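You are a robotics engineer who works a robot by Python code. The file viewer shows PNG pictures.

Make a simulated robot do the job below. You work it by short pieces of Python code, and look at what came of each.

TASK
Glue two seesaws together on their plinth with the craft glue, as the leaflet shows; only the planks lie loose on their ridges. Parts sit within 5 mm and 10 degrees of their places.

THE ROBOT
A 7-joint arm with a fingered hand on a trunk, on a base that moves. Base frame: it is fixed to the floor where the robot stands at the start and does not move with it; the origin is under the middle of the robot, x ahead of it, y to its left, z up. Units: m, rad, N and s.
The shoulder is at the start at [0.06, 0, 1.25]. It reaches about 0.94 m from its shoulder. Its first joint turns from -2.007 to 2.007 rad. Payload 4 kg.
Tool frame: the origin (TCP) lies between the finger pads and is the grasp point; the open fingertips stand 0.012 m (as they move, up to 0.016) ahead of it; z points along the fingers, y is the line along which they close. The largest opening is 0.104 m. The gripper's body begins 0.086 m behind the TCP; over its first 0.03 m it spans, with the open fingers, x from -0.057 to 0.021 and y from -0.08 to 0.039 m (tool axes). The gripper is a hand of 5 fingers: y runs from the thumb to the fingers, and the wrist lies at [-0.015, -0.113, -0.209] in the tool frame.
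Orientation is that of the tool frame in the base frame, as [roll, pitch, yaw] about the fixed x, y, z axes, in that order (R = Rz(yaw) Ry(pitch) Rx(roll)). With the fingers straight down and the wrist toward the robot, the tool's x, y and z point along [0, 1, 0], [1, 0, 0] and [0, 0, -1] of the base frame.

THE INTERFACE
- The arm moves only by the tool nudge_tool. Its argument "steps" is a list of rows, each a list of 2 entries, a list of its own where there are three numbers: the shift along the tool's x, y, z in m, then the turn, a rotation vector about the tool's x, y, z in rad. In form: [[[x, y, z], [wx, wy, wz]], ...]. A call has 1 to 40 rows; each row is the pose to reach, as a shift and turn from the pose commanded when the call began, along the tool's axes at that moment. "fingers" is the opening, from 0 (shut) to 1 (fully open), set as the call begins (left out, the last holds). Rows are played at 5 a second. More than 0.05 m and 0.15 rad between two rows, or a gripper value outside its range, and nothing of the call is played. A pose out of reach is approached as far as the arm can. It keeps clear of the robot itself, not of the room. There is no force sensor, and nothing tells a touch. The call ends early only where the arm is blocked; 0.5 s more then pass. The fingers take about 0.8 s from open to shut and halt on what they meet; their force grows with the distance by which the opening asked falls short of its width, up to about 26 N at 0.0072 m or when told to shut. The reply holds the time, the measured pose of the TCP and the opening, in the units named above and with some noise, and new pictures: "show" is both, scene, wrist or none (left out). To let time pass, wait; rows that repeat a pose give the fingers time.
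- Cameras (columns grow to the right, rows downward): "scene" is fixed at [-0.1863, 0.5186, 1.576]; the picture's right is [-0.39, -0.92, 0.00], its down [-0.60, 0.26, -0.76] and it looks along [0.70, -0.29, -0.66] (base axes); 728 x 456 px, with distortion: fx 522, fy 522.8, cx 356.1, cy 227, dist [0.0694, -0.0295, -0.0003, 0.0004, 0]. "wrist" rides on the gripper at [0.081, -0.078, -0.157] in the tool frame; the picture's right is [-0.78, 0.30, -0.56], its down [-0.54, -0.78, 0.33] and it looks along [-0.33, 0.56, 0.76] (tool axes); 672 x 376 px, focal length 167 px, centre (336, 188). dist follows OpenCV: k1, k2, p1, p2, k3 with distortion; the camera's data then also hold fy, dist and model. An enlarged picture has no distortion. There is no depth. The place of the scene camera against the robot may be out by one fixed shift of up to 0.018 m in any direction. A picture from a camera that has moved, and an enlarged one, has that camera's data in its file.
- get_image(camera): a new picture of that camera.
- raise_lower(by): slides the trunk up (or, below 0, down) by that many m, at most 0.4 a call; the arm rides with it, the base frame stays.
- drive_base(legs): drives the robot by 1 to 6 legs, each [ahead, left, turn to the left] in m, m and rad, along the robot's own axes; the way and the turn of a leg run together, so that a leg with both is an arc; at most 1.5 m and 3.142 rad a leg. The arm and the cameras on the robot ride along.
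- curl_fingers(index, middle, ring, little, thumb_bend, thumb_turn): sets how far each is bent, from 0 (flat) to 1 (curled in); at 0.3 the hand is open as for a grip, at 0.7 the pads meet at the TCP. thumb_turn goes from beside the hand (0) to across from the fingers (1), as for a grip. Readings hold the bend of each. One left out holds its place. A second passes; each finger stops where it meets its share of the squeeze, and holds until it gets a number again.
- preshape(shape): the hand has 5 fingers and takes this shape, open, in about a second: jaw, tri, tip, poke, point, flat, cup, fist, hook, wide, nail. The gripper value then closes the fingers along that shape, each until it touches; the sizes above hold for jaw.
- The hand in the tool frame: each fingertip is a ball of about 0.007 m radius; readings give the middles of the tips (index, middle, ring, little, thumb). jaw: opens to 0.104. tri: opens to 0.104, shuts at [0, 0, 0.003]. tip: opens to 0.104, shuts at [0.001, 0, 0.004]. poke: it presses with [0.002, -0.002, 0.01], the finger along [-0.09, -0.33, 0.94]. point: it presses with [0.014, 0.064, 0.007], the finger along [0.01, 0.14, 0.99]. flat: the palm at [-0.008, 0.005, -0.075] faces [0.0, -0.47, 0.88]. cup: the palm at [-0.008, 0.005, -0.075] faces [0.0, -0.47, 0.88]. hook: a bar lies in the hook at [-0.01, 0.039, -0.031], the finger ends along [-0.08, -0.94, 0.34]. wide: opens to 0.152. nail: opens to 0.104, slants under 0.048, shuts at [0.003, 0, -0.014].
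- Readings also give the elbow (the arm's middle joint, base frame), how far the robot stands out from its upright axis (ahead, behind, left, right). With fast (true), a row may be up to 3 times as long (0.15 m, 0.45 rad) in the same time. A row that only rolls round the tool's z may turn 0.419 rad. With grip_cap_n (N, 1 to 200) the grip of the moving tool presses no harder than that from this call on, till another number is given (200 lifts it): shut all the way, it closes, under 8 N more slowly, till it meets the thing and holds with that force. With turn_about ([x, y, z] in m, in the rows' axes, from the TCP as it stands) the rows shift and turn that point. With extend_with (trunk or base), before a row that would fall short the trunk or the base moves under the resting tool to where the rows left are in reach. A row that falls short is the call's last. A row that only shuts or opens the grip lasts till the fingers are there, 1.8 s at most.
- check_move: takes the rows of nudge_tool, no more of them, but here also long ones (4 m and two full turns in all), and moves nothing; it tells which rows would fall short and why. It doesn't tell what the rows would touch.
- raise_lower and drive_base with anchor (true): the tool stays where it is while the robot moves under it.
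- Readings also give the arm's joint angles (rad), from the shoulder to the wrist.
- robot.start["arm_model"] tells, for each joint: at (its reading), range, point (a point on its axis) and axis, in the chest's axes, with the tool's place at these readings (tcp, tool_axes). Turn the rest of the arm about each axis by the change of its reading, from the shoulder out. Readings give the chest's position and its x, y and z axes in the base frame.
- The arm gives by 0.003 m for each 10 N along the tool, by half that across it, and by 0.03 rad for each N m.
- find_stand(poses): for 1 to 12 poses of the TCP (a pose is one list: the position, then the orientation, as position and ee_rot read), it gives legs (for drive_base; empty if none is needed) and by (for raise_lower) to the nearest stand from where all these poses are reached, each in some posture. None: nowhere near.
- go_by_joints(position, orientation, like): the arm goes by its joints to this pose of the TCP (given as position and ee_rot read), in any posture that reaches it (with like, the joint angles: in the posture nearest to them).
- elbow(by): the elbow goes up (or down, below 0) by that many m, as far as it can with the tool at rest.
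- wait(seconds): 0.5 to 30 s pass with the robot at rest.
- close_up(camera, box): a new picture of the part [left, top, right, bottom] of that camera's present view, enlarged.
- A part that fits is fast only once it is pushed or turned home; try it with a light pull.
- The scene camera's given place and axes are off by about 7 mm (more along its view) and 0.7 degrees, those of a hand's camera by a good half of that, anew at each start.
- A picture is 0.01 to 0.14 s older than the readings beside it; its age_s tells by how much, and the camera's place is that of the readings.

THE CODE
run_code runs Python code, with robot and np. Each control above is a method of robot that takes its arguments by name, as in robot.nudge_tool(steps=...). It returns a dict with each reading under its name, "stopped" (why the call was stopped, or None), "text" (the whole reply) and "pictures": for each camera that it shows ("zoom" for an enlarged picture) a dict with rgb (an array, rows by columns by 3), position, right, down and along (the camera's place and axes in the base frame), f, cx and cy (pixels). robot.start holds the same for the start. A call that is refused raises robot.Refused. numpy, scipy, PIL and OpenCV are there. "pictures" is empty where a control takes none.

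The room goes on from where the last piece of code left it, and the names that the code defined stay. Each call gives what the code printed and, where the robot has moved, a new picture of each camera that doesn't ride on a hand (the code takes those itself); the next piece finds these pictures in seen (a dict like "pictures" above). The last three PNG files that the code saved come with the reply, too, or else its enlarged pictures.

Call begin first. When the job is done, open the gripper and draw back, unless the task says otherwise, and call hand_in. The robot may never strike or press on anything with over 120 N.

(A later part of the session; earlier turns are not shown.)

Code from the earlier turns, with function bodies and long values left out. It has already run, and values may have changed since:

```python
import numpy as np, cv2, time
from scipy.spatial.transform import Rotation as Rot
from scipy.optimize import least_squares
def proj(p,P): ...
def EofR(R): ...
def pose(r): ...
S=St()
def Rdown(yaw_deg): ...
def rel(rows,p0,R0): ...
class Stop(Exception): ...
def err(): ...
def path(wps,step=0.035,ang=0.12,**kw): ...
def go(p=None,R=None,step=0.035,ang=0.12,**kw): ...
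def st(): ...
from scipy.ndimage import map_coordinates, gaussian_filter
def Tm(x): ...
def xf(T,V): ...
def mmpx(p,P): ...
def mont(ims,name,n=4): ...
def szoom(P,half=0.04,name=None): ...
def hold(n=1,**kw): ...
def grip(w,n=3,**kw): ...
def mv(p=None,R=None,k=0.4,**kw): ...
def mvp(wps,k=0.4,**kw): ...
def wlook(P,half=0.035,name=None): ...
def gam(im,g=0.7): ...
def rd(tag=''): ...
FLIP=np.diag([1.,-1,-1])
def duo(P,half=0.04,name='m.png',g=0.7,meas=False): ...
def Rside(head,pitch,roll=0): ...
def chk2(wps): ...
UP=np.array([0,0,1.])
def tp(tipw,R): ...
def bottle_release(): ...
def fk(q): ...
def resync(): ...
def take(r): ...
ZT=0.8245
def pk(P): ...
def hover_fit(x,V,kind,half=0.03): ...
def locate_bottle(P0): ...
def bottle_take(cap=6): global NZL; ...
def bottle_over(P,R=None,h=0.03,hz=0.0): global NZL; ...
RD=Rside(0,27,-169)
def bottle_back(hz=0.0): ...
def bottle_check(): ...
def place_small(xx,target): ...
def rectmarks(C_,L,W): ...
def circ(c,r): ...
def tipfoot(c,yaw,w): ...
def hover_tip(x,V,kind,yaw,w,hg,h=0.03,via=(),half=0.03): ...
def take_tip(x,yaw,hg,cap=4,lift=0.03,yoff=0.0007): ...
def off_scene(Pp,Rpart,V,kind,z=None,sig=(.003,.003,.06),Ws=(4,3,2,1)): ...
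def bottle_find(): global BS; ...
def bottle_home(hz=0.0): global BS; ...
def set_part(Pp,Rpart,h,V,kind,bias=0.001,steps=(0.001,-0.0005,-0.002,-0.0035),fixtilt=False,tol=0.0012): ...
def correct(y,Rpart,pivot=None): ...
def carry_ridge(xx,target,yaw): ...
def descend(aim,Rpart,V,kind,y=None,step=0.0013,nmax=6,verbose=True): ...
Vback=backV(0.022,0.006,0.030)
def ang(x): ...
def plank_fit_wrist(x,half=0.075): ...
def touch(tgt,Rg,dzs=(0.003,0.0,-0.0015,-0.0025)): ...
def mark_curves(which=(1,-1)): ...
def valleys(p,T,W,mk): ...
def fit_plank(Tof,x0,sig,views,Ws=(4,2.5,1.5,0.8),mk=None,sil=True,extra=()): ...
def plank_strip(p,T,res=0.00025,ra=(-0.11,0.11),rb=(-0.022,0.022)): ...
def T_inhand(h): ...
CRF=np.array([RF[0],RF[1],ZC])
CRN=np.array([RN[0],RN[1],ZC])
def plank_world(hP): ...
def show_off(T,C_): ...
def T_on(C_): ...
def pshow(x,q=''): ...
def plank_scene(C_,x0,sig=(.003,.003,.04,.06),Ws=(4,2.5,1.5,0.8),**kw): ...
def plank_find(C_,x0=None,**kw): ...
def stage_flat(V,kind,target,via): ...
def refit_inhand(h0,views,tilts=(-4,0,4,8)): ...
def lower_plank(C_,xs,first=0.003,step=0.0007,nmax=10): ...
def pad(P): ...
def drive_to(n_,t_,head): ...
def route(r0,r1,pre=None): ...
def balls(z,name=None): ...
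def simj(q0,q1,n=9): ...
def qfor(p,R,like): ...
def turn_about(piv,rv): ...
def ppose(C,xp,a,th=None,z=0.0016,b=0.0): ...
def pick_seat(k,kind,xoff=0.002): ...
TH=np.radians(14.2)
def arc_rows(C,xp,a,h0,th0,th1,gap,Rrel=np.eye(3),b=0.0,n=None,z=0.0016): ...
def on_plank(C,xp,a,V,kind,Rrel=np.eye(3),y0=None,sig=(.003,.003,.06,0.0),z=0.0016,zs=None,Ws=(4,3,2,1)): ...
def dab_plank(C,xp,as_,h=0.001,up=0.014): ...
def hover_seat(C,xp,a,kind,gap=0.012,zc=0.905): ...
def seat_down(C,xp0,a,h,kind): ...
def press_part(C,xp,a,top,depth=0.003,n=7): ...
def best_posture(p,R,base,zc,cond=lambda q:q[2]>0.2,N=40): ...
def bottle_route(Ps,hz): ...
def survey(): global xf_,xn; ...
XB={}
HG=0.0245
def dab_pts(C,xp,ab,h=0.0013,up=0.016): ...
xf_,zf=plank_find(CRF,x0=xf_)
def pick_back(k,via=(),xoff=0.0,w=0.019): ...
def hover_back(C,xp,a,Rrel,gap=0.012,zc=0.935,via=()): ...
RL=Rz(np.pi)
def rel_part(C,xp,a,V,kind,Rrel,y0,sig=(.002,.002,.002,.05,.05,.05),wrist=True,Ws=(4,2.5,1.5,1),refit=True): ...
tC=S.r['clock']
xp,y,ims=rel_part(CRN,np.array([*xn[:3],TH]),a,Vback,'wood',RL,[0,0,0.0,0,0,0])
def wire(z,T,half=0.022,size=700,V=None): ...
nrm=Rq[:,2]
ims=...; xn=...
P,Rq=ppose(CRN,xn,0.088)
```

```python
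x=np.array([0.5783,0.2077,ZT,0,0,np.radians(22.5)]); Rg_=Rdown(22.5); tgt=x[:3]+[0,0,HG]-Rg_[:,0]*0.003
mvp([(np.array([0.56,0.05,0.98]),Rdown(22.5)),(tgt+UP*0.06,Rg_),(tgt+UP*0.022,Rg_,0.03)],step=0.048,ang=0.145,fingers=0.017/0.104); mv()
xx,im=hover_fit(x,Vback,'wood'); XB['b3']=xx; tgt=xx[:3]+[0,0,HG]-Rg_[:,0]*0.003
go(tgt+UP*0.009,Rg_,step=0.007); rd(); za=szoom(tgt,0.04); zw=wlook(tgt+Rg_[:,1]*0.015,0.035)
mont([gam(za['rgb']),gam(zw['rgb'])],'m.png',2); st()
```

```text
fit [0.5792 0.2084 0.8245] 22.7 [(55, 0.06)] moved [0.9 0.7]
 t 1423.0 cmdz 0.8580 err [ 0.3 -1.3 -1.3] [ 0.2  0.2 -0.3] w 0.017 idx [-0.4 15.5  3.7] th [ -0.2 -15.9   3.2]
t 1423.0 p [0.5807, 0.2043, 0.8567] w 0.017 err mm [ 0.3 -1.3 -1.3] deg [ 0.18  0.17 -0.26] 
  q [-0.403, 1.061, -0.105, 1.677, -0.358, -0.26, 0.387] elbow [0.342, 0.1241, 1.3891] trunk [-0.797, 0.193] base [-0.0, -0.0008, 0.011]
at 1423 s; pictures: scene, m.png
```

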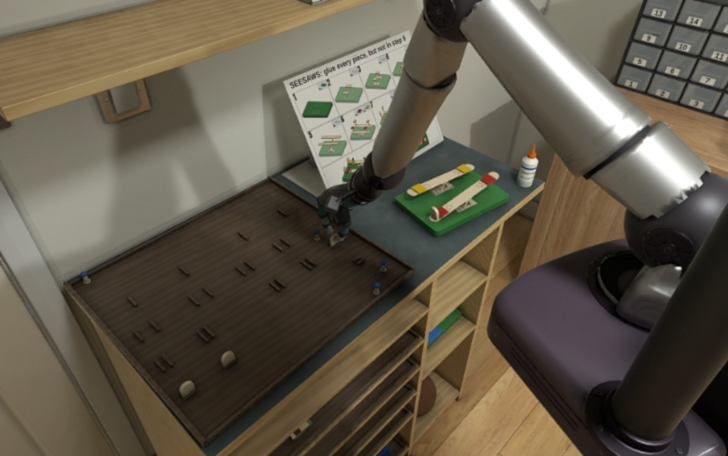

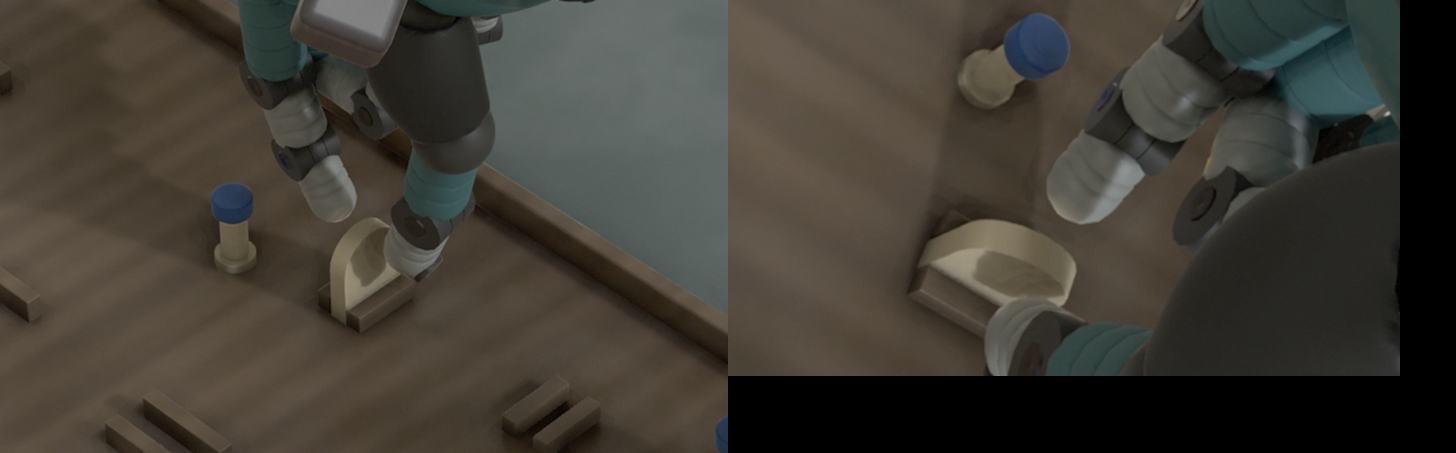

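```python
mvp([(S.p+UP*0.03,S.R,0.012),(S.p+UP*0.10,S.R)],step=0.04)
def glue_trip(C,xp,ab,hz=0.05,h=0.0013):
    bottle_find(); xp,zs=plank_find(C,x0=xp)
    bottle_take()
    P,_=ppose(C,xp,ab[0][0])
    bottle_over(P,R=RD,h=0.024,hz=hz)
    xp2,zs=plank_find(C,x0=xp)
    assert abs(xp2[3]-xp[3])<0.02 and np.abs(xp2[:2]-xp[:2]).max()<0.002
    t=dab_pts(C,xp,ab,h=h); rd(); duo(P,0.03,'m.png'); return xp,t
xf_,tA=glue_trip(CRF,xf_,[(0.0875,-0.0045),(0.0875,0.0045)])
```

```text
bottle [ 0.605  -0.3112] [(71, 0.2), (76, 0.27), (64, 0.17)]
bottle [ 0.6049 -0.313 ] [(61, 0.35), (71, 0.28), (75, 0.05)]
edge gap 0.03553457533952098
  plank along -0.5 across -2.2 yaw -0.4 tilt 0.1  [('e', 93, 0.11), ('m', 48, 0.08)]
t 1438.6 p [0.5363, -0.3354, 0.8647] w 0.0613 err mm [-1.  -0.1 -1. ] deg [-0.06  0.11 -0.06] 
  q [1.492, 1.768, 0.653, 1.478, 1.995, 0.941, -1.991] elbow [0.0891, -0.3415, 1.1464] trunk [-0.797, 0.193] base [-0.0, -0.0008, 0.011]
shut t 1443.7 cmdz 0.8597 err [ 0.4 -0.7 -1.4] [-0.1  0.1 -0.1] w 0.0304 idx [ 8.8 20.2  4.6] th [  0.1 -23.8   2.8]
t 1450.9 p [0.6413, -0.0882, 1.0032] w 0.0278 err mm [-15.9 -40.3  31.3] deg [ 9.85  1.26 -3.91] 
  q [-0.283, 1.555, -1.082, 1.712, 2.864, 1.902, -3.018] elbow [0.3953, 0.1026, 1.2284] trunk [-0.797, 0.193] base [-0.0, -0.0008, 0.011]
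tip in tool [72.8 -1.7 -6.9] [2.5 1.5] [(68, 0.11), (65, 0.06)] tip world [ 0.6183 -0.0271  0.9135]
  plank along -0.5 across -2.2 yaw -0.4 tilt 0.1  [('e', 95, 0.13), ('m', 49, 0.11)]
 t 1451.3 cmdz 0.9438 err [-23.3 -67.6  58.7] [16.4  2.1 -6.4] w 0.0278 idx [ 8.8 20.2  4.6] th [ -1.  -23.8   2.4]
at 1451 s; pictures: scene, n.png, m.png
```

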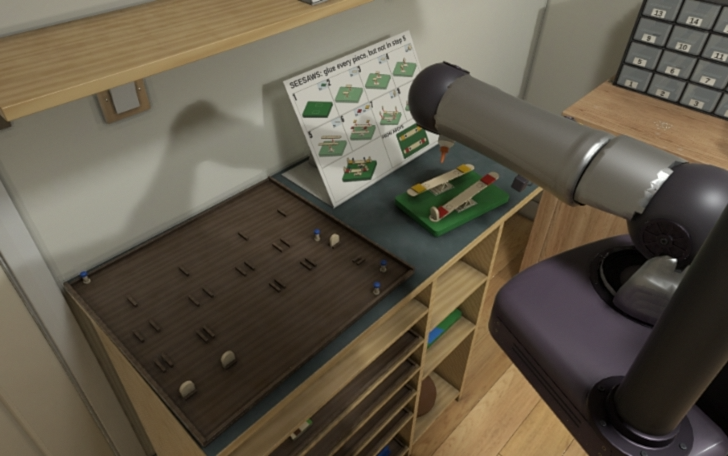

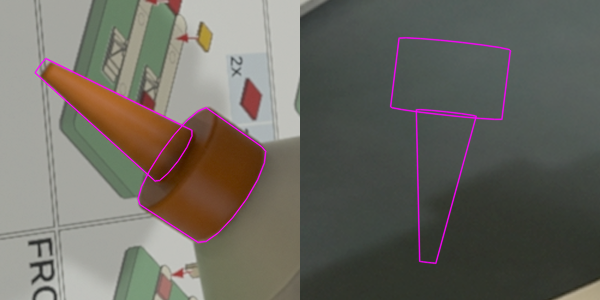

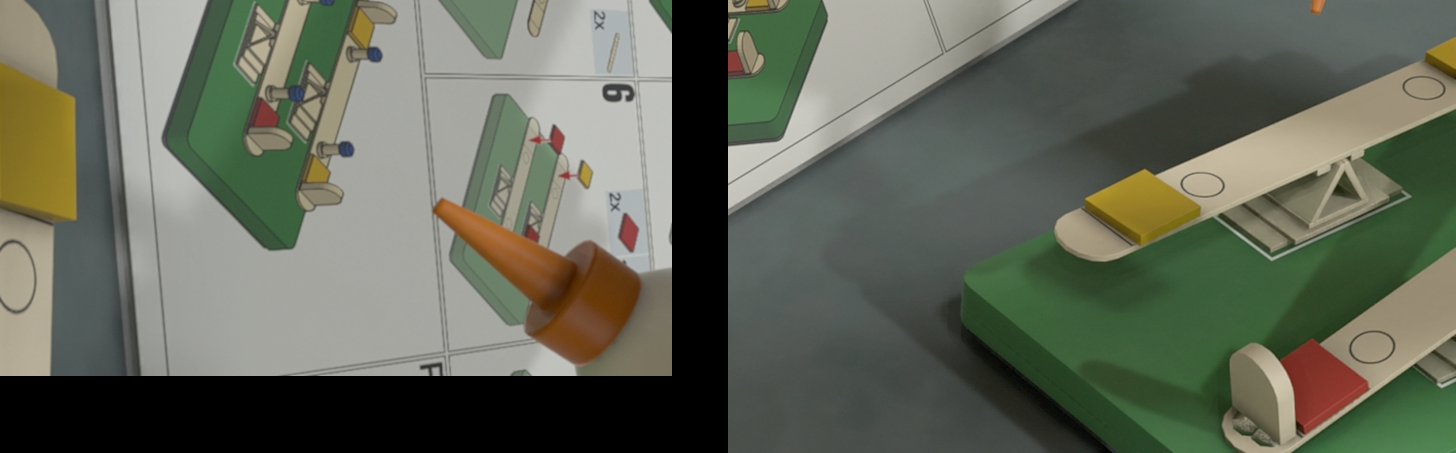

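```python
print(S.r['text'][:400]); resync(); st()
def play(rows,**kw):
    while rows:
        ch,rows=rows[:40],rows[40:]
        r=robot.nudge_tool(steps=rel(ch,S.p,S.R),**kw); S.r=r
        kw.pop('fingers',None)
        pm,Rm=pose(r)
        off=np.linalg.norm(pm-ch[-1][0]); offr=np.linalg.norm(Rot.from_matrix(Rm@ch[-1][1].T).as_rotvec())
        if r['stopped'] or off>0.009 or offr>0.04:
            print('STOPPED/SHORT',r['stopped'],off,offr); S.p,S.R=pm,Rm; raise Stop(r['text'][:300])
        S.p,S.R=ch[-1]
    return r
ptb,Rtb=S.bgrasp
w=[tp([0.59,-0.10,0.975],Rside(4,28,-130)),tp([0.57,-0.13,1.025],Rside(8,28,-80)),(np.array([0.585,-0.27,1.01]),Rside(15,12,-25)),(ptb+[0,0,0.11],Rtb),(ptb+[0,0,0.008],Rtb,0.018)]
print(chk2(w))
```

```text
clock: 1451.3
position: [0.6414, -0.0895, 1.0025]
ee_rot: [2.409, 0.866, 2.314]
gripper_width: 0.0278
shape: tri
bend: [0.59, 0.59, 1.0, 1.0, 0.58, 1.0]
fingertips: [[0.0088, 0.0202, 0.0046], [-0.0089, 0.02, 0.0054], [-0.0252, -0.0037, -0.0668], [-0.0373, -0.0057, -0.0716], [-0.001, -0.0238, 0.0024]]
joint angles: [-0.283, 1.555, -1.082, 1.71, 2.864, 1.901, -3.018]
elbow: [0.3953, 0.1026, 1.2284]

t 1451.8 p [0.6415, -0.0894, 1.0027] w 0.0278 err mm [0. 0. 0.] deg [0. 0. 0.] 
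  q [-0.283, 1.555, -1.082, 1.71, 2.864, 1.901, -3.018] elbow [0.3953, 0.1026, 1.2284] trunk [-0.805, 0.185] base [-0.0, -0.0008, 0.011]
every row is in reach
at 1452 s; pictures: scene
```

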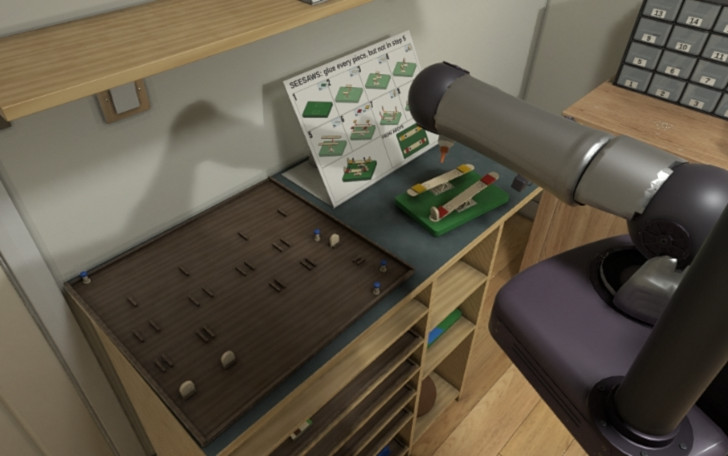

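```python
mvp(w,step=0.03,ang=0.12)
for dz in (0.002,-0.001,-0.003,-0.005):
    go(ptb+[0,0,dz],Rtb,step=0.004); rd(dz)
    if err()[0][2]>1.3 and dz<0: break
bottle_release(); xb_,imb=bottle_check()
def good_posture():
    mvp([([S.p[0],S.p[1],max(S.p[2],0.98)],S.R),([0.56,-0.25,1.03],Rdown(0))],step=0.045,ang=0.14)
    qn=np.array(S.r['joint angles']); print('q',qn.round(2))
    if qn[4]>0.3 or qn[6]<-0.3:
        q1,ok=qfor(S.p,S.R,[0.55,0.72,0.0,1.75,-1.8,-0.33,1.4]); assert ok
        b=S.r['robot x, y, heading']; c=np.array(S.r['chest position'])
        zmin=min(fk(qn*(1-s)+q1*s)[0][2]+c[2] for s in np.linspace(0,1,11)); print('flip, lowest z',zmin); assert zmin>0.975
        r=robot.go_by_joints(position=[float(v) for v in S.p],orientation=[float(v) for v in EofR(S.R)],like=[float(v) for v in q1]); take(r); st()
good_posture()
PA,_=ppose(CRF,xf_,0.0875); print(chk2(bottle_route([PA],0.05)))
mont([imb],'m.png')
```

```text
0.002 t 1459.6 cmdz 0.8617 err [2.2 0.3 1.7] [-0.4 -0.   0.2] w 0.0302 idx [ 7.6 20.9  4.6] th [ -1.  -23.8   2.4]
-0.001 t 1460.2 cmdz 0.8587 err [ 0.7 -0.   0.9] [-0.3 -0.   0.2] w 0.0302 idx [ 7.6 20.9  4.6] th [ -1.  -23.8   2.4]
-0.003 t 1460.7 cmdz 0.8567 err [ 1.5 -0.   1.5] [-0.3 -0.   0.2] w 0.0302 idx [ 7.6 20.9  4.6] th [  0.7 -24.1   2.6]
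bottle(scene) [ 0.6053 -0.313 ] [(58, 0.3), (44, 0.21), (61, 0.09)]
q [ 0.37  0.72 -0.34  1.68  1.32  0.56 -1.66]
flip, lowest z 1.0119658469704809
t 1474.0 p [0.5597, -0.2497, 1.0298] w 0.0631 err mm [0. 0. 0.] deg [0. 0. 0.] 
  q [0.483, 0.707, -0.18, 1.679, -1.929, -0.483, 1.531] elbow [0.265, -0.1034, 1.4904] trunk [-0.805, 0.185] base [-0.0, -0.0008, 0.011]
every row is in reach
at 1474 s; pictures: scene, m.png
```

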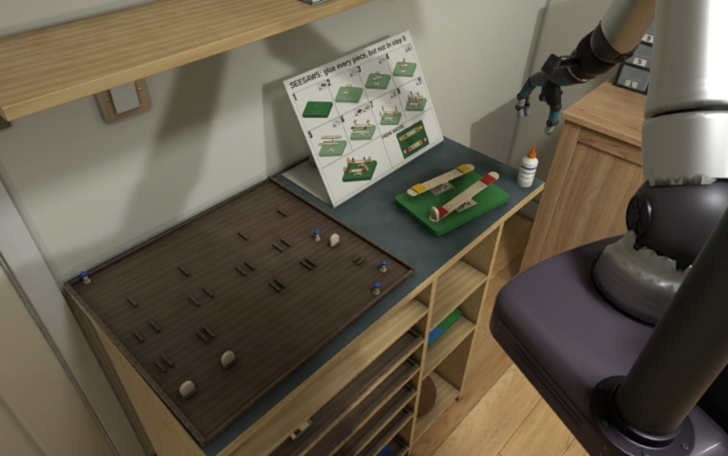

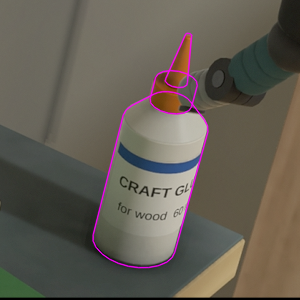

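```python
def glue_trip(C,xp,ab,hz=0.05,h=0.0013,more=()):
    bottle_find(); xp,zs=plank_find(C,x0=xp)
    P,_=ppose(C,xp,ab[0][0])
    t=chk2(bottle_route([P]+list(more),hz)); assert t.startswith('every'),t
    bottle_take(); assert S.r['joint angles'][4]<0.3, 'flipped wrist'
    bottle_over(P,R=RD,h=0.024,hz=hz)
    xp2,zs=plank_find(C,x0=xp)
    assert abs(xp2[3]-xp[3])<0.02 and np.abs(xp2[:2]-xp[:2]).max()<0.002
    t=dab_pts(C,xp,ab,h=h); rd(); duo(P,0.03,'m.png'); return xp,t
xf_,tA=glue_trip(CRF,xf_,[(0.0875,-0.0045),(0.0875,0.0045)])
```

```text
bottle [ 0.6053 -0.3102] [(70, 0.21), (76, 0.23), (72, 0.16)]
bottle [ 0.6052 -0.313 ] [(59, 0.27), (70, 0.25), (73, 0.1)]
edge gap 0.03598637795741794
  plank along -0.5 across -2.2 yaw -0.4 tilt 0.1  [('e', 94, 0.12), ('m', 48, 0.07)]
t 1481.2 p [0.5384, -0.334, 0.8682] w 0.0622 err mm [0.1 0.4 1.1] deg [ 0.13 -0.08 -0.02] 
  q [1.246, 1.642, 0.377, 1.466, -0.923, -1.182, 1.318] elbow [0.1761, -0.3292, 1.1987] trunk [-0.805, 0.185] base [-0.0, -0.0008, 0.011]
shut t 1486.2 cmdz 0.8601 err [ 0.7 -0.2 -0.7] [ 0.1 -0.1 -0.1] w 0.0289 idx [ 9.1 20.   3.7] th [ -0.2 -24.2   3.7]
t 1494.2 p [0.6679, -0.0194, 0.9494] w 0.0301 err mm [ 0.1  1.  -1. ] deg [-0.16  0.13  0.02] 
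  q [0.225, 1.148, -0.124, 1.653, -1.019, -1.203, -0.771] elbow [0.3725, -0.0684, 1.3677] trunk [-0.805, 0.185] base [-0.0, -0.0008, 0.011]
tip in tool [73.4 -1.3 -7.5] [4.5 0.1] [(27, 0.41), (61, 0.24), (43, 0.33), (67, 0.15)] tip world [ 0.6282 -0.0077  0.8894]
  plank along -0.5 across -2.2 yaw -0.5 tilt 0.2  [('e', 95, 0.12), ('m', 49, 0.11)]
 t 1497.3 cmdz 0.9439 err [-1.4 -0.3 -1. ] [0.2 0.  0. ] w 0.0294 idx [ 9.1 20.   3.7] th [  0.4 -25.3   3. ]
at 1497 s; pictures: scene, n.png, m.png
```

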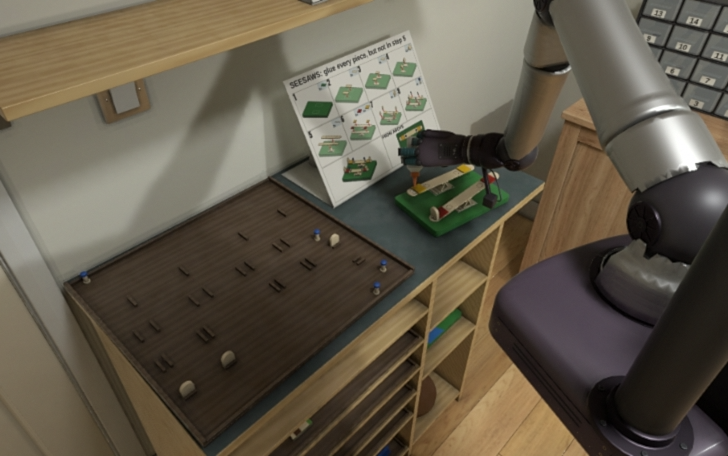

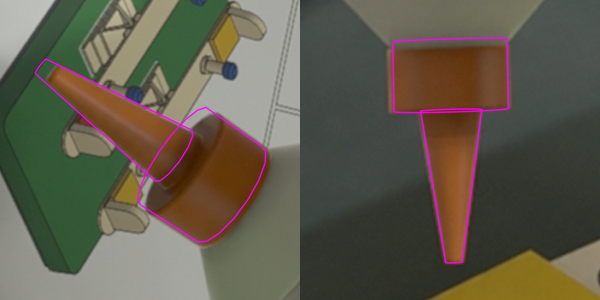

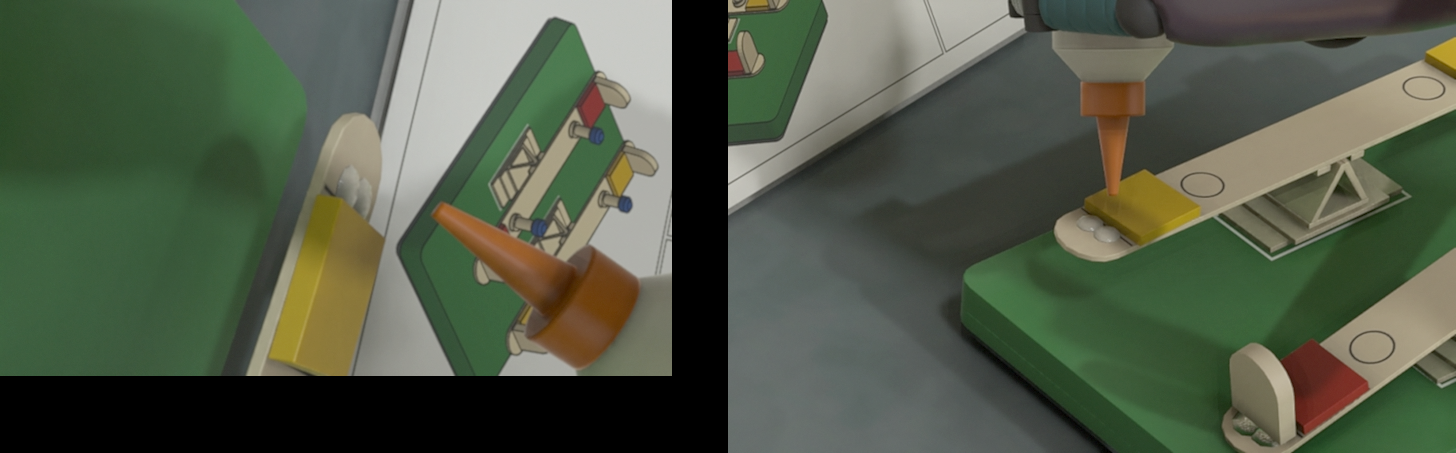

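```python
def back_to_hover(k,C,xp,a,Rrel,via,xoff=0.0,w=0.019,hz=0.05,zc=0.94,via2=()):
    z=bottle_home(hz=hz); xb_,imb=bottle_check()
    S.r=robot.preshape(shape='tip')
    xp,zs=plank_find(C,x0=xp)
    im=pick_back(k,via=via,xoff=xoff,w=w)
    h,ims=hover_back(C,xp,a,Rrel,zc=zc,via=via2)
    mont([imb,im]+ims,'n.png',4)
    path(arc_rows(C,xp,a,h,xp[3],xp[3],0.004,Rrel=Rrel)[:1]); hold(1); rd()
    xp2,y,ims=rel_part(C,xp,a,Vback,'wood',Rrel,[0,0,0.005,0,0,0])
    P,Rq=ppose(C,xp,0.087*np.sign(a),z=0.0016+y[2])
    mont([wire(szoom(P+UP*0.01,0.03),(P,Rq),size=450),wire(wlook(P+UP*0.01,0.03),(P,Rq),size=450)]+ims,'m.png',4)
    return xp,h,y
a=0.0882
xf_,h,y=back_to_hover('b3',CRF,xf_,a,RL,[(np.array([0.56,0.0,0.98]),Rdown(15))],xoff=0.002,w=0.017)
print('open',S.r['clock']-tA); st()
```

```text
0.002 t 1506.0 cmdz 0.8621 err [-0.8  0.7  0.4] [ 0.   0.1 -0.1] w 0.0284 idx [ 9.1 20.   3.7] th [ -0.5 -25.3   3.3]
-0.001 t 1506.6 cmdz 0.8591 err [-0.4  0.7  0.2] [-0.1  0.1 -0.1] w 0.0284 idx [ 9.1 20.   3.7] th [  0.4 -25.    2.5]
-0.003 t 1507.0 cmdz 0.8571 err [0.2 0.3 1. ] [-0.  -0.  -0.1] w 0.0285 idx [ 9.1 20.   3.7] th [  0.4 -25.    2.5]
-0.005 t 1507.7 cmdz 0.8551 err [-0.1  0.9  2.4] [-0.1 -0.2 -0.1] w 0.0286 idx [ 9.1 20.   3.7] th [  1.7 -25.3   3.3]
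bottle(scene) [ 0.6036 -0.3107] [(58, 0.29), (50, 0.27), (63, 0.07)]
  plank along -0.4 across -2.2 yaw -0.4 tilt 0.1  [('e', 92, 0.11), ('m', 47, 0.11)]
fit [0.5796 0.2072 0.8245] 21.5 [(47, 0.05)] moved [ 0.4 -1.1]
shut t 1522.2 cmdz 0.8490 err [ 0.2 -0.7  0.6] [-0.1  0.1  0.1] w 0.0048 idx [1.4 8.5 3.3] th [ 0.3 -8.7  3.1]
up t 1523.5 cmdz 0.8890 err [ 0.8 -0.8  0.3] [-0.2  0.1  0.1] w 0.0047 idx [1.4 8.5 3.3] th [ 0.3 -8.7  3.1]
 t 1528.1 cmdz 0.9043 err [0.2 0.1 0.5] [-0.  -0.   0.1] w 0.005 idx [1.4 8.5 3.3] th [ 1.3 -8.8  2. ]
in hand [  1.9   0.7 -25.4] [ 3.2  4.1 94.5] [(54, 0.14), (46, 0.16)]
 t 1529.3 cmdz 0.8961 err [ 1.6 -0.3 -0.2] [ 0.2  0.1 -0.1] w 0.005 idx [1.4 8.5 3.3] th [ 1.3 -8.8  2. ]
  plank along -0.4 across -2.2 yaw -0.4 tilt 0.2  [('e', 93, 0.11), ('m', 49, 0.11)]
  part at 86.5 across 0.9 up 6.3 roll 0.5 lean 0.9 yaw -1.8 [(49, 0.29), (60, 0.11)]
open 32.0
t 1529.3 p [0.6356, -0.0087, 0.8959] w 0.005 err mm [ 1.6 -0.3 -0.2] deg [ 0.15  0.08 -0.12] 
  q [0.634, 1.663, 1.314, 0.84, -0.747, 1.36, -1.607] elbow [0.3431, -0.2026, 1.1872] trunk [-0.799, 0.191] base [-0.0, -0.0008, 0.011]
at 1529 s; pictures: scene, n.png, m.png
```

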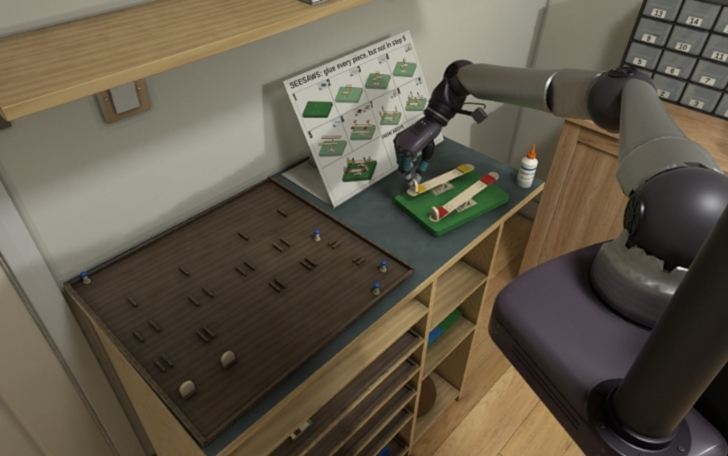

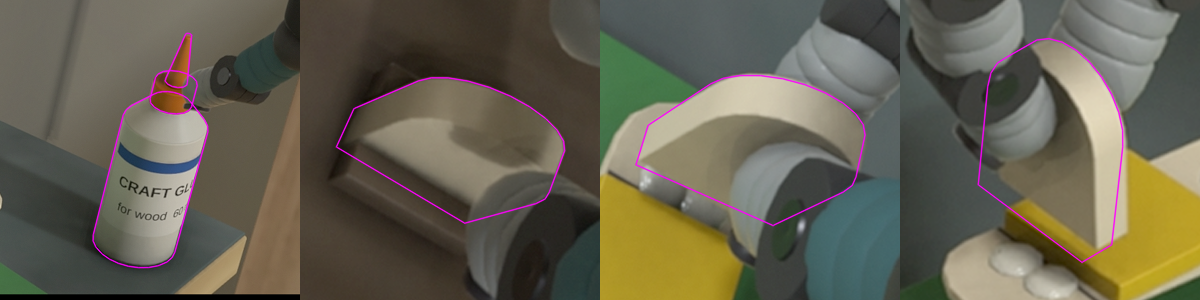

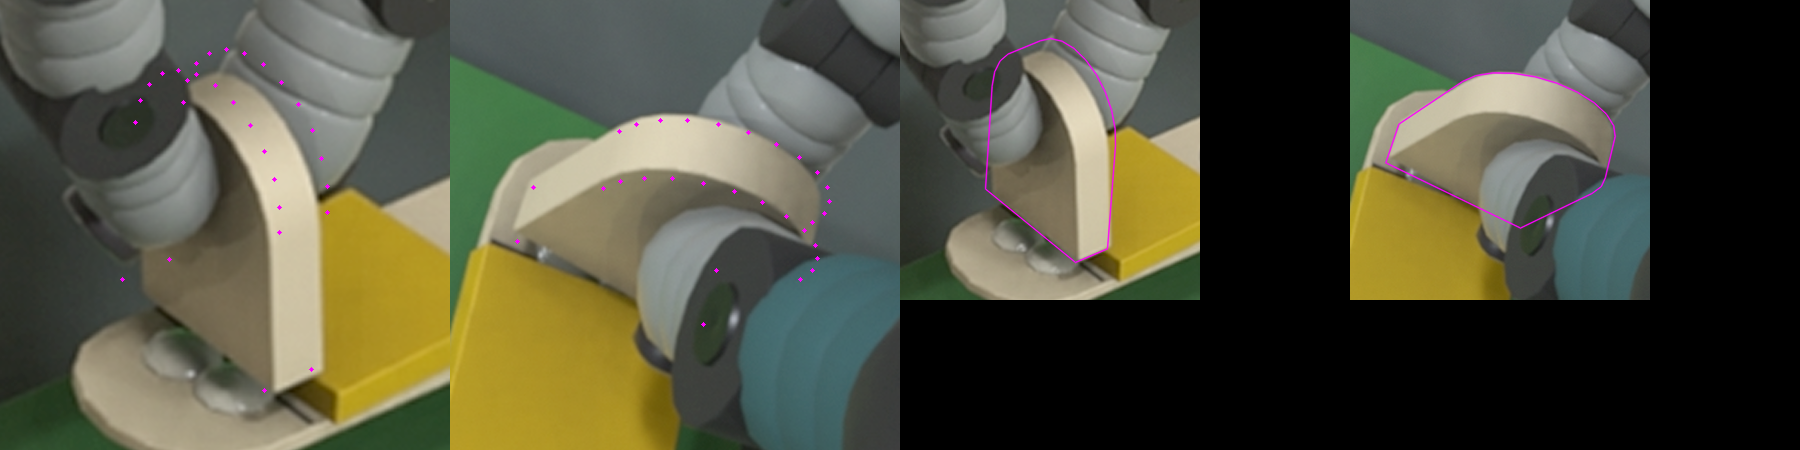

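```python
xp2,y,ims=rel_part(CRF,xf_,a,Vback,'orange',RL,[-0.001,0,0.005,0,0.06,0],sig=(.002,.002,.002,.08,.08,.06),Ws=(3,2,1.5,1))
P,Rq=ppose(CRF,xf_,a); T=(P+Rq@y[:3],Rq@Tm(y)[1])
mont([wire(szoom(P+UP*0.01,0.03),T,size=450),wire(wlook(P+UP*0.01,0.03),T,size=450)]+ims,'m.png',4)
```

```text
  plank along -0.4 across -2.2 yaw -0.4 tilt 0.1  [('e', 93, 0.12), ('m', 49, 0.1)]
  part at 84.6 across 0.6 up 4.5 roll 0.5 lean 7.6 yaw -1.3 [(43, 0.13), (46, 0.15)]
at 1529 s; pictures: m.png
```

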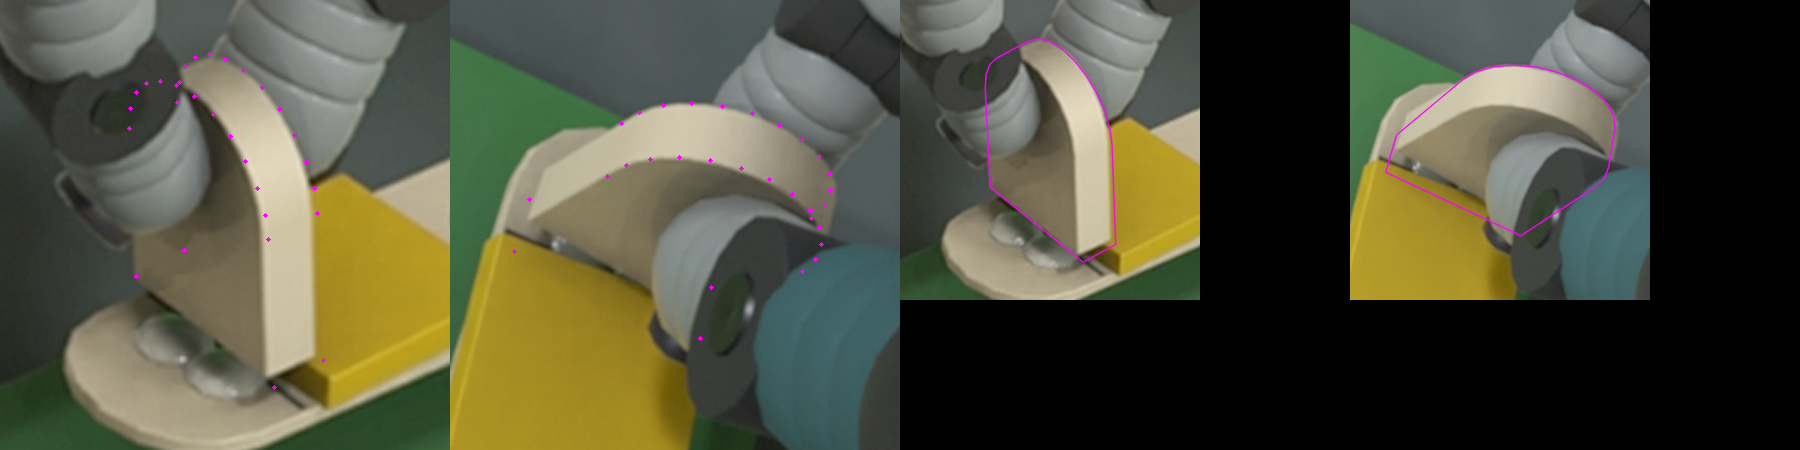

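```python
def back_samples():
    # points, tangents, and the two face normals of each edge
    prof=[(np.array([0,-0.011+0.022*t,0.]),np.array([0,1.,0]),np.array([0,0,-1.])) for t in np.linspace(0.06,0.94,12)]
    for s in (1,-1): prof+=[(np.array([0,s*0.011,z]),np.array([0,0,1.]),np.array([0,s*1.,0])) for z in np.linspace(0.001,0.018,12)]
    for t in np.linspace(0.05,np.pi-0.05,22): prof.append((np.array([0,0.011*np.cos(t),0.019+0.011*np.sin(t)]),np.array([0,-np.sin(t),np.cos(t)]),np.array([0,np.cos(t),np.sin(t)])))
    o=[(p+[s*0.003,0,0],t,n,np.array([s*1.,0,0])) for p,t,n in prof for s in (1,-1)]
    for s in (1,-1): o+=[(np.array([x,s*0.011,0]),np.array([1.,0,0]),np.array([0,s*1.,0]),np.array([0,0,-1.])) for x in np.linspace(-0.002,0.002,6)]
    return [np.array(v) for v in zip(*o)]
BSM=back_samples()
def edge_pts(p,T,SM,W):
    Pw=xf(T,SM[0]); Tw=SM[1]@T[1].T; d=p['position']-Pw; d/=np.linalg.norm(d,axis=1)[:,None]
    vis=(((SM[2]@T[1].T)*d).sum(1)>0.05)|(((SM[3]@T[1].T)*d).sum(1)>0.05)
    if '_g' not in p: p['_g']=gaussian_filter(255*(p['rgb']/255.)**0.7,(0.7,0.7,0))
    g=p['_g']; m=mmpx(p,Pw.mean(0)); s=np.arange(-W/m,W/m+.01,.25); out=[]
    uv=proj(p,Pw); tt=proj(p,Pw+Tw*0.0005)-uv; tt/=np.linalg.norm(tt,axis=1)[:,None]; nn=np.stack([-tt[:,1],tt[:,0]],1)
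    for i in np.nonzero(vis)[0]:
        ss=np.arange(s[0]-2.5,s[-1]+2.6,.25); Q=uv[i]+ss[:,None]*nn[i]
        v=np.stack([map_coordinates(g[...,c],[Q[:,1],Q[:,0]],order=1,mode='nearest') for c in range(3)],1)
        gr=np.linalg.norm(v[12:-8]-v[8:-12],axis=1); sc=ss[10:-10]
        wood=lambda c:(0.035<(c[0]-c[2])/(c.sum()+1)<0.13) and c[0]>0.97*c[1] and c[0]<1.18*c[1]
        pk=[j for j in range(1,len(gr)-1) if gr[j]>=gr[j-1] and gr[j]>=gr[j+1] and gr[j]>5 and (wood(v[j]) or wood(v[j+20]))]
        if pk:
            j=max(pk,key=lambda j:min(gr[j],25)*np.exp(-(sc[j]*m/W)**2)); out.append((i,uv[i]+sc[j]*nn[i],nn[i]))
    return out,m
def fit_edges(Tof,x0,sig,views,SM=BSM,Ws=(2.5,1.8,1.2,0.8)):
    x0=np.array(x0,float);sig=np.array(sig,float);fr=sig>0;x=x0.copy()
    for W in Ws:
        G=[]
        for p in views:
            o,m=edge_pts(p,Tof(x),SM,W)
            if len(o)>5: G.append((p,np.array([a[0] for a in o]),np.array([a[1] for a in o]),np.array([a[2] for a in o]),m))
        dist=lambda T:[((proj(p,xf(T,SM[0][i]))-q)*n).sum(1)*m for p,i,q,n,m in G]
        def res(y):
            xx=x0.copy();xx[fr]=x0[fr]+y*sig[fr]; d=np.concatenate(dist(Tof(xx)))/(0.25*max(1,W/1.0))
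            return np.r_[np.sign(d)*np.sqrt(np.log1p(d*d))*0.5,y]
        so=least_squares(res,(x-x0)[fr]/sig[fr]); x[fr]=x0[fr]+so.x*sig[fr]
    return x,[(int((abs(d)<0.35).sum()),len(d)) for d in dist(Tof(x))]
def rel_back(C,xp,a,y0,sig=(.002,.002,.002,.08,.08,.06),wrist=True,refit=True,starts=(-4,0,4)):
    s=np.sign(a); zs=szoom(ppose(C,xp,a-s*0.04)[0]+UP*0.008,0.06)
    if refit: xp,q=fit_plank(T_on(C),xp,(.003,.003,.04,.05),[zs],Ws=(5,3,1.5,0.8)); pshow(xp,q)
    P,Rq=ppose(C,xp,a); views=[zs]+([wlook(P+Rq[:,2]*0.012,0.03)] if wrist else [])
    sg=list(sig)+[.001,.001]
    def Tof(y): return (P+Rq@y[:3],Rq@Tm(y)[1])
    best=None
    for l in starts:
        yy=np.array(y0,float); yy[4]+=np.radians(l); yy[0]-=np.radians(l)*0.02
        yy,q=fit_edges(Tof,yy,sig,views); sc_=sum(v[0] for v in q)
        if best is None or sc_>best[0]: best=(sc_,yy,q)
    _,y,q=best
    print('  back at %.1f across %.1f up %.1f roll %.1f lean %.1f yaw %.1f'%((a+y[0])*1e3,y[1]*1e3,y[2]*1e3,*np.degrees(y[3:])),q)
    return xp,y,[wire(v,Tof(y),size=450) for v in views]
xp2,y,ims=rel_back(CRF,xf_,a,[-0.002,0,0.005,0,0.06,0])
mont(ims,'m.png',2)
```

```text
plank along -0.4 across -2.2 yaw -0.4 tilt 0.2  [('e', 92, 0.12), ('m', 50, 0.12)]
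  back at 86.3 across 1.5 up 4.3 roll 3.8 lean 3.7 yaw -1.7 [(58, 64), (60, 64)]
at 1529 s; pictures: m.png
```

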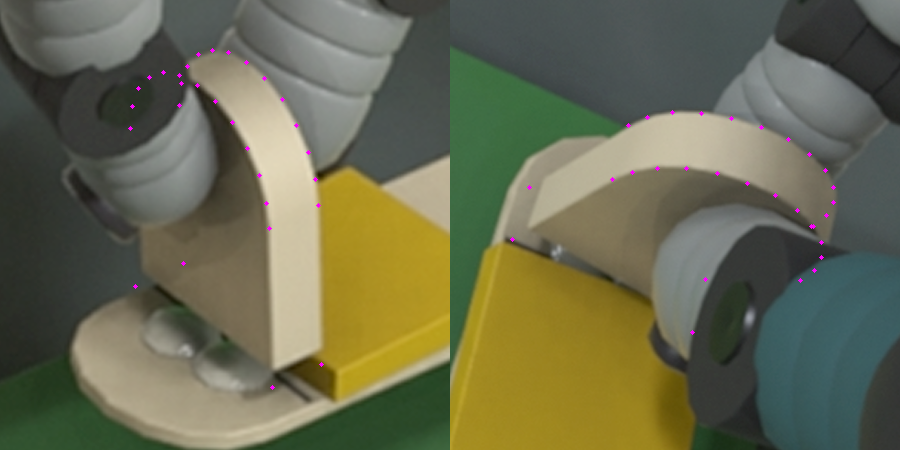

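```python
BS30=[v.copy() for v in BSM]; Vb30=Vback.copy()
def set_H(H):
    global Vback
    for i in range(4): BSM[i][:]=BS30[i]
    z=BS30[0][:,2]; BSM[0][:,2]=np.where(z>0.0185,z+(H-0.03),z*(H-0.011)/0.019)
    Vback=Vb30.copy(); Vback[:,2]=np.where(Vb30[:,2]>0.01,Vb30[:,2]+H-0.03,Vb30[:,2])
for H in (0.027,0.0275,0.028,0.0285):
    set_H(H); print(H); xp2,y2,ims=rel_back(CRF,xf_,a,y+[0,0,0.03-H,0,0,0],refit=False,starts=(0,))
set_H(0.0278); xp2,y,ims=rel_back(CRF,xf_,a,y+[0,0,0.002,0,0,0],refit=False,starts=(0,))
mont(ims,'m.png',2)
```

```text
0.027
  back at 86.5 across 1.3 up 7.1 roll 4.1 lean 3.9 yaw -1.7 [(54, 71), (72, 72)]
0.0275
  back at 86.5 across 1.3 up 6.7 roll 4.1 lean 3.8 yaw -2.0 [(63, 74), (72, 73)]
0.028
  back at 86.2 across 1.3 up 6.3 roll 3.8 lean 4.4 yaw -2.4 [(72, 74), (66, 73)]
0.0285
  back at 86.0 across 1.4 up 6.0 roll 4.3 lean 4.6 yaw -3.1 [(72, 74), (63, 70)]
  back at 86.3 across 1.3 up 6.5 roll 4.0 lean 4.0 yaw -2.2 [(65, 74), (69, 73)]
at 1529 s; pictures: m.png
```

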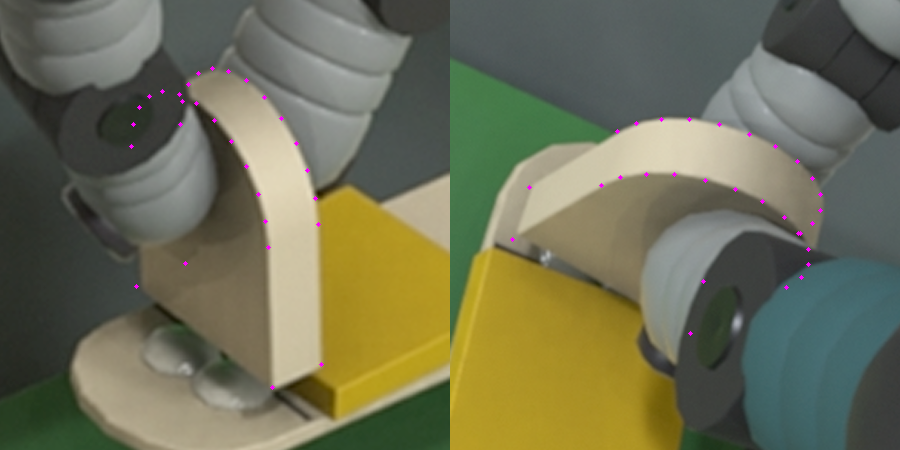

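```python
set_H(0.028)
def h_from(T):
    t=FLIP.T@S.R.T@(T[0]-S.p); Rm=FLIP.T@S.R.T@T[1]
    z=Rm[:,2]; ax=np.cross([0,0,1.],z); rv=ax/max(np.linalg.norm(ax),1e-9)*np.arccos(np.clip(z[2],-1,1))
    Ry=Rot.from_rotvec(rv).as_matrix().T@Rm
    return np.array([*t,rv[0],rv[1],np.arctan2(Ry[1,0],Ry[0,0])])
def h_rel(C,xp,a,y,Rrel):
    P,Rq=ppose(C,xp,a); return h_from((P+Rq@y[:3],Rq@Tm(y)[1]@Rrel))
h=h_rel(CRF,xf_,a,y,RL); print((h[:3]*1000).round(1),np.degrees(h[3:]).round(1))
path(arc_rows(CRF,xf_,a,h,xf_[3],xf_[3],0.004,Rrel=RL)[:1]); hold(1); rd()
xp2,y,ims=rel_back(CRF,xf_,a,[0,0,0.004,0,0,0])
mont(ims,'n.png',2)
assert abs(y[0])<0.002 and abs(y[1])<0.002 and np.abs(y[3:]).max()<0.06
h=(h+h_rel(CRF,xf_,a,y,RL))/2
w=arc_rows(CRF,xf_,a,h,xf_[3],xf_[3],0.001,Rrel=RL)[:1]+arc_rows(CRF,xf_,a,h,xf_[3],TH-0.01,0.0,Rrel=RL)
path(w); rd('down'); tC=S.r['clock']; print('open',tC-tA)
xp,y,ims=rel_back(CRF,np.array([*xf_[:3],TH]),a,[0,0,0.0005,0,0,0])
mont(ims,'m.png',2)
```

```text
[  3.2   2.5 -22.9] [ 7.5  0.4 92.1]
 t 1530.3 cmdz 0.8939 err [1.6 0.2 0.6] [-0.1 -0.1  0.1] w 0.005 idx [1.4 8.5 3.3] th [ 1.3 -8.8  2. ]
  plank along -0.5 across -2.3 yaw -0.4 tilt 0.1  [('e', 92, 0.13), ('m', 45, 0.08)]
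  back at 88.2 across 0.2 up 4.2 roll 0.3 lean -0.3 yaw -0.8 [(70, 71), (67, 71)]
down t 1532.3 cmdz 0.8691 err [ 1.1 -1.1  1.4] [ 0.2 -0.1 -0. ] w 0.0064 idx [1.2 7.6 2.9] th [ 1.7 -9.   2.7]
open 35.0
  plank along -0.0 across -2.5 yaw -0.3 tilt 14.3  [('e', 91, 0.1), ('m', 47, 0.09)]
  back at 88.1 across 0.4 up 2.3 roll -0.0 lean -4.8 yaw -0.7 [(72, 74), (60, 63)]
at 1532 s; pictures: scene, n.png, m.png
```

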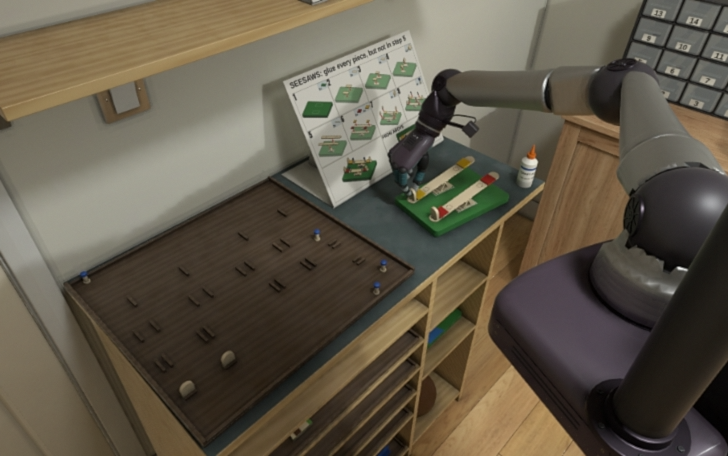

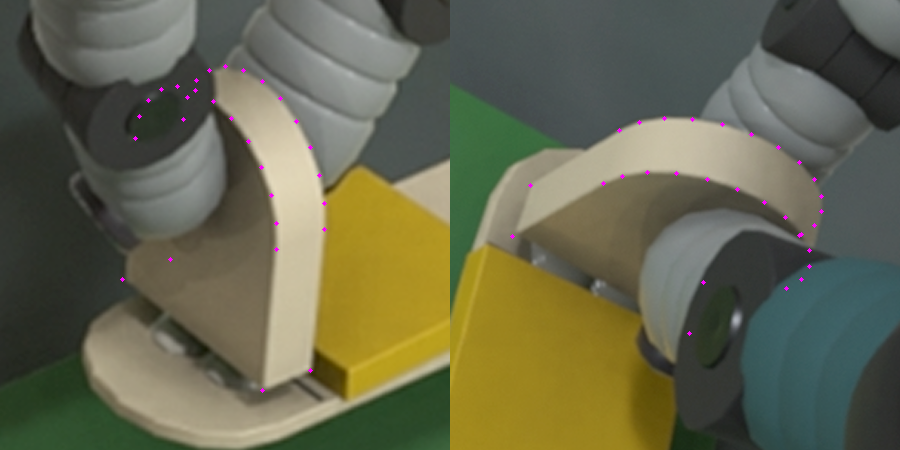

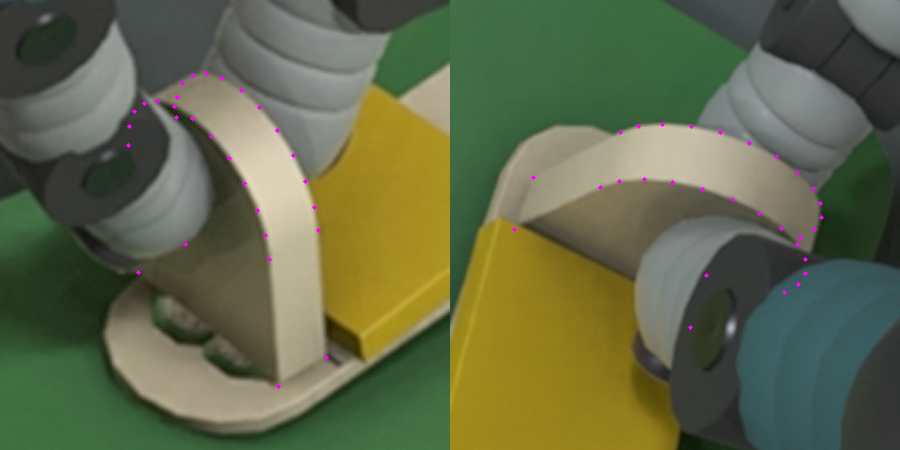

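```python
P,Rq=ppose(CRF,xp,a); nrm=Rq[:,2]
turn_about(P+Rq@y[:3],-Rq@np.array([y[3],y[4],0])*0.9)
go(S.p-nrm*0.0015-Rq[:,0]*0.0005); hold(1); rd()
xp,y,ims=rel_back(CRF,xp,a,[0,0,0.001,0,0,0])
for i in range(3):
    if err()[0]@nrm>1.8: break
    go(S.p-nrm*0.001); hold(1); rd(i); xp,y,ims=rel_back(CRF,xp,a,y,starts=(0,))
mont(ims,'m.png',2)
```

```text
t 1534.1 cmdz 0.8674 err [0.2 1.3 1.3] [ 0.  -0.4  0. ] w 0.0064 idx [0.9 6.9 3.4] th [ 1.7 -9.   2.7]
  plank along 0.5 across -2.2 yaw 0.2 tilt 14.2  [('e', 87, 0.09), ('m', 47, 0.11)]
  back at 87.4 across -0.8 up 0.3 roll 1.1 lean -0.0 yaw -0.4 [(70, 74), (65, 70)]
0 t 1535.1 cmdz 0.8664 err [0.3 0.3 1.4] [ 0.  -0.2  0. ] w 0.0027 idx [0.7 7.5 3.8] th [ 1.  -7.7  2.9]
  plank along 0.4 across -2.5 yaw 0.3 tilt 14.3  [('e', 83, 0.19), ('m', 47, 0.11)]
  back at 87.7 across 0.1 up 0.9 roll 2.4 lean 0.1 yaw -1.8 [(69, 73), (64, 70)]
1 t 1536.1 cmdz 0.8655 err [ 0.9 -2.1  0.4] [ 0.  -0.2  0. ] w 0.0026 idx [0.7 7.5 3.8] th [ 1.  -7.7  2.9]
  plank along 0.7 across -3.0 yaw 0.9 tilt 14.3  [('e', 83, 0.2), ('m', 47, 0.1)]
  back at 88.0 across -0.1 up 1.2 roll 2.0 lean -0.2 yaw -0.0 [(67, 72), (68, 73)]
2 t 1536.8 cmdz 0.8645 err [ 0.9 -1.7  1.4] [ 0.  -0.2  0. ] w 0.0026 idx [0.7 7.5 3.8] th [ 1.  -7.7  2.9]
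  plank along 0.7 across -3.1 yaw 1.0 tilt 14.3  [('e', 86, 0.25), ('m', 47, 0.11)]
  back at 87.8 across -0.0 up 0.6 roll 2.5 lean -0.4 yaw -1.1 [(62, 72), (65, 71)]
at 1537 s; pictures: scene, m.png
```

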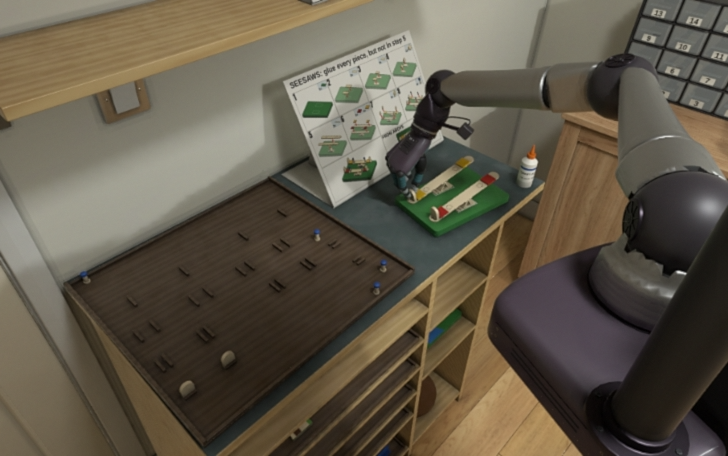

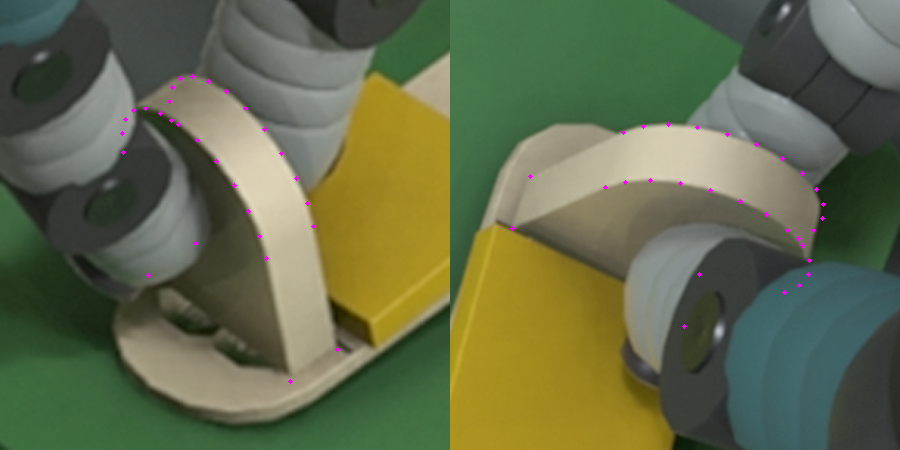

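```python
def back_release(C,xp,a,y,hold_s=24):
    P,Rq=ppose(C,xp,a); nrm=Rq[:,2]
    S.r=robot.wait(seconds=hold_s); rd('held')
    go(S.p+nrm*0.0015); grip(0.012,3); hold(2); rd('open')
    xp2,zz=plank_find(C,x0=xp)
    xp2,y2,ims=rel_back(C,xp2,a,y,starts=(0,5*np.sign(a)))
    return xp2,y2,ims
xp,y,ims=back_release(CRF,xp,a,y)
mont(ims,'n.png',2)
assert abs(y[4])<0.06
grip(0.02,2); path([(S.p+nrm*0.012,S.R,0.005),(S.p+nrm*0.035,S.R,0.012)]); mv()
xf_,y,ims=rel_back(CRF,xp,a,y,starts=(0,)); mont(ims,'m.png',2)
mvp([(S.p+UP*0.05,S.R),(np.array([0.56,-0.15,1.0]),Rdown(40))],step=0.045,ang=0.145); st()
```

```text
held t 1560.8 cmdz 0.8645 err [ 0.6 -2.   1. ] [ 0.  -0.2  0. ] w 0.0048 idx [0.7 7.5 3.8] th [ 0.  -7.6  3.1]
open t 1563.4 cmdz 0.8660 err [ 0.4 -2.6  0. ] [ 0.  -0.2  0. ] w 0.0134 idx [ 0.6 13.8  3.8] th [ -0.4 -13.5   1. ]
  plank along 0.3 across -3.0 yaw 1.1 tilt 14.2  [('e', 91, 0.14), ('m', 45, 0.11)]
  plank along 0.4 across -2.9 yaw 1.1 tilt 14.2  [('e', 86, 0.14), ('m', 46, 0.09)]
  back at 87.9 across -0.4 up 1.6 roll 1.4 lean 0.7 yaw 1.0 [(62, 72), (63, 73)]
  plank along 0.3 across -2.9 yaw 1.1 tilt 14.2  [('e', 84, 0.15), ('m', 46, 0.1)]
  back at 87.3 across -0.9 up 0.5 roll 1.2 lean 0.6 yaw -0.1 [(85, 90), (66, 78)]
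t 1568.6 p [0.5612, -0.1505, 0.9998] w 0.0172 err mm [ 0.7 -0.3 -0.1] deg [ 0.06 -0.02 -0.14] 
  q [1.262, 1.216, 1.201, 1.618, -0.757, 0.663, -0.742] elbow [0.1609, -0.3109, 1.3336] trunk [-0.794, 0.196] base [-0.0, -0.0008, 0.011]
at 1569 s; pictures: scene, n.png, m.png
```

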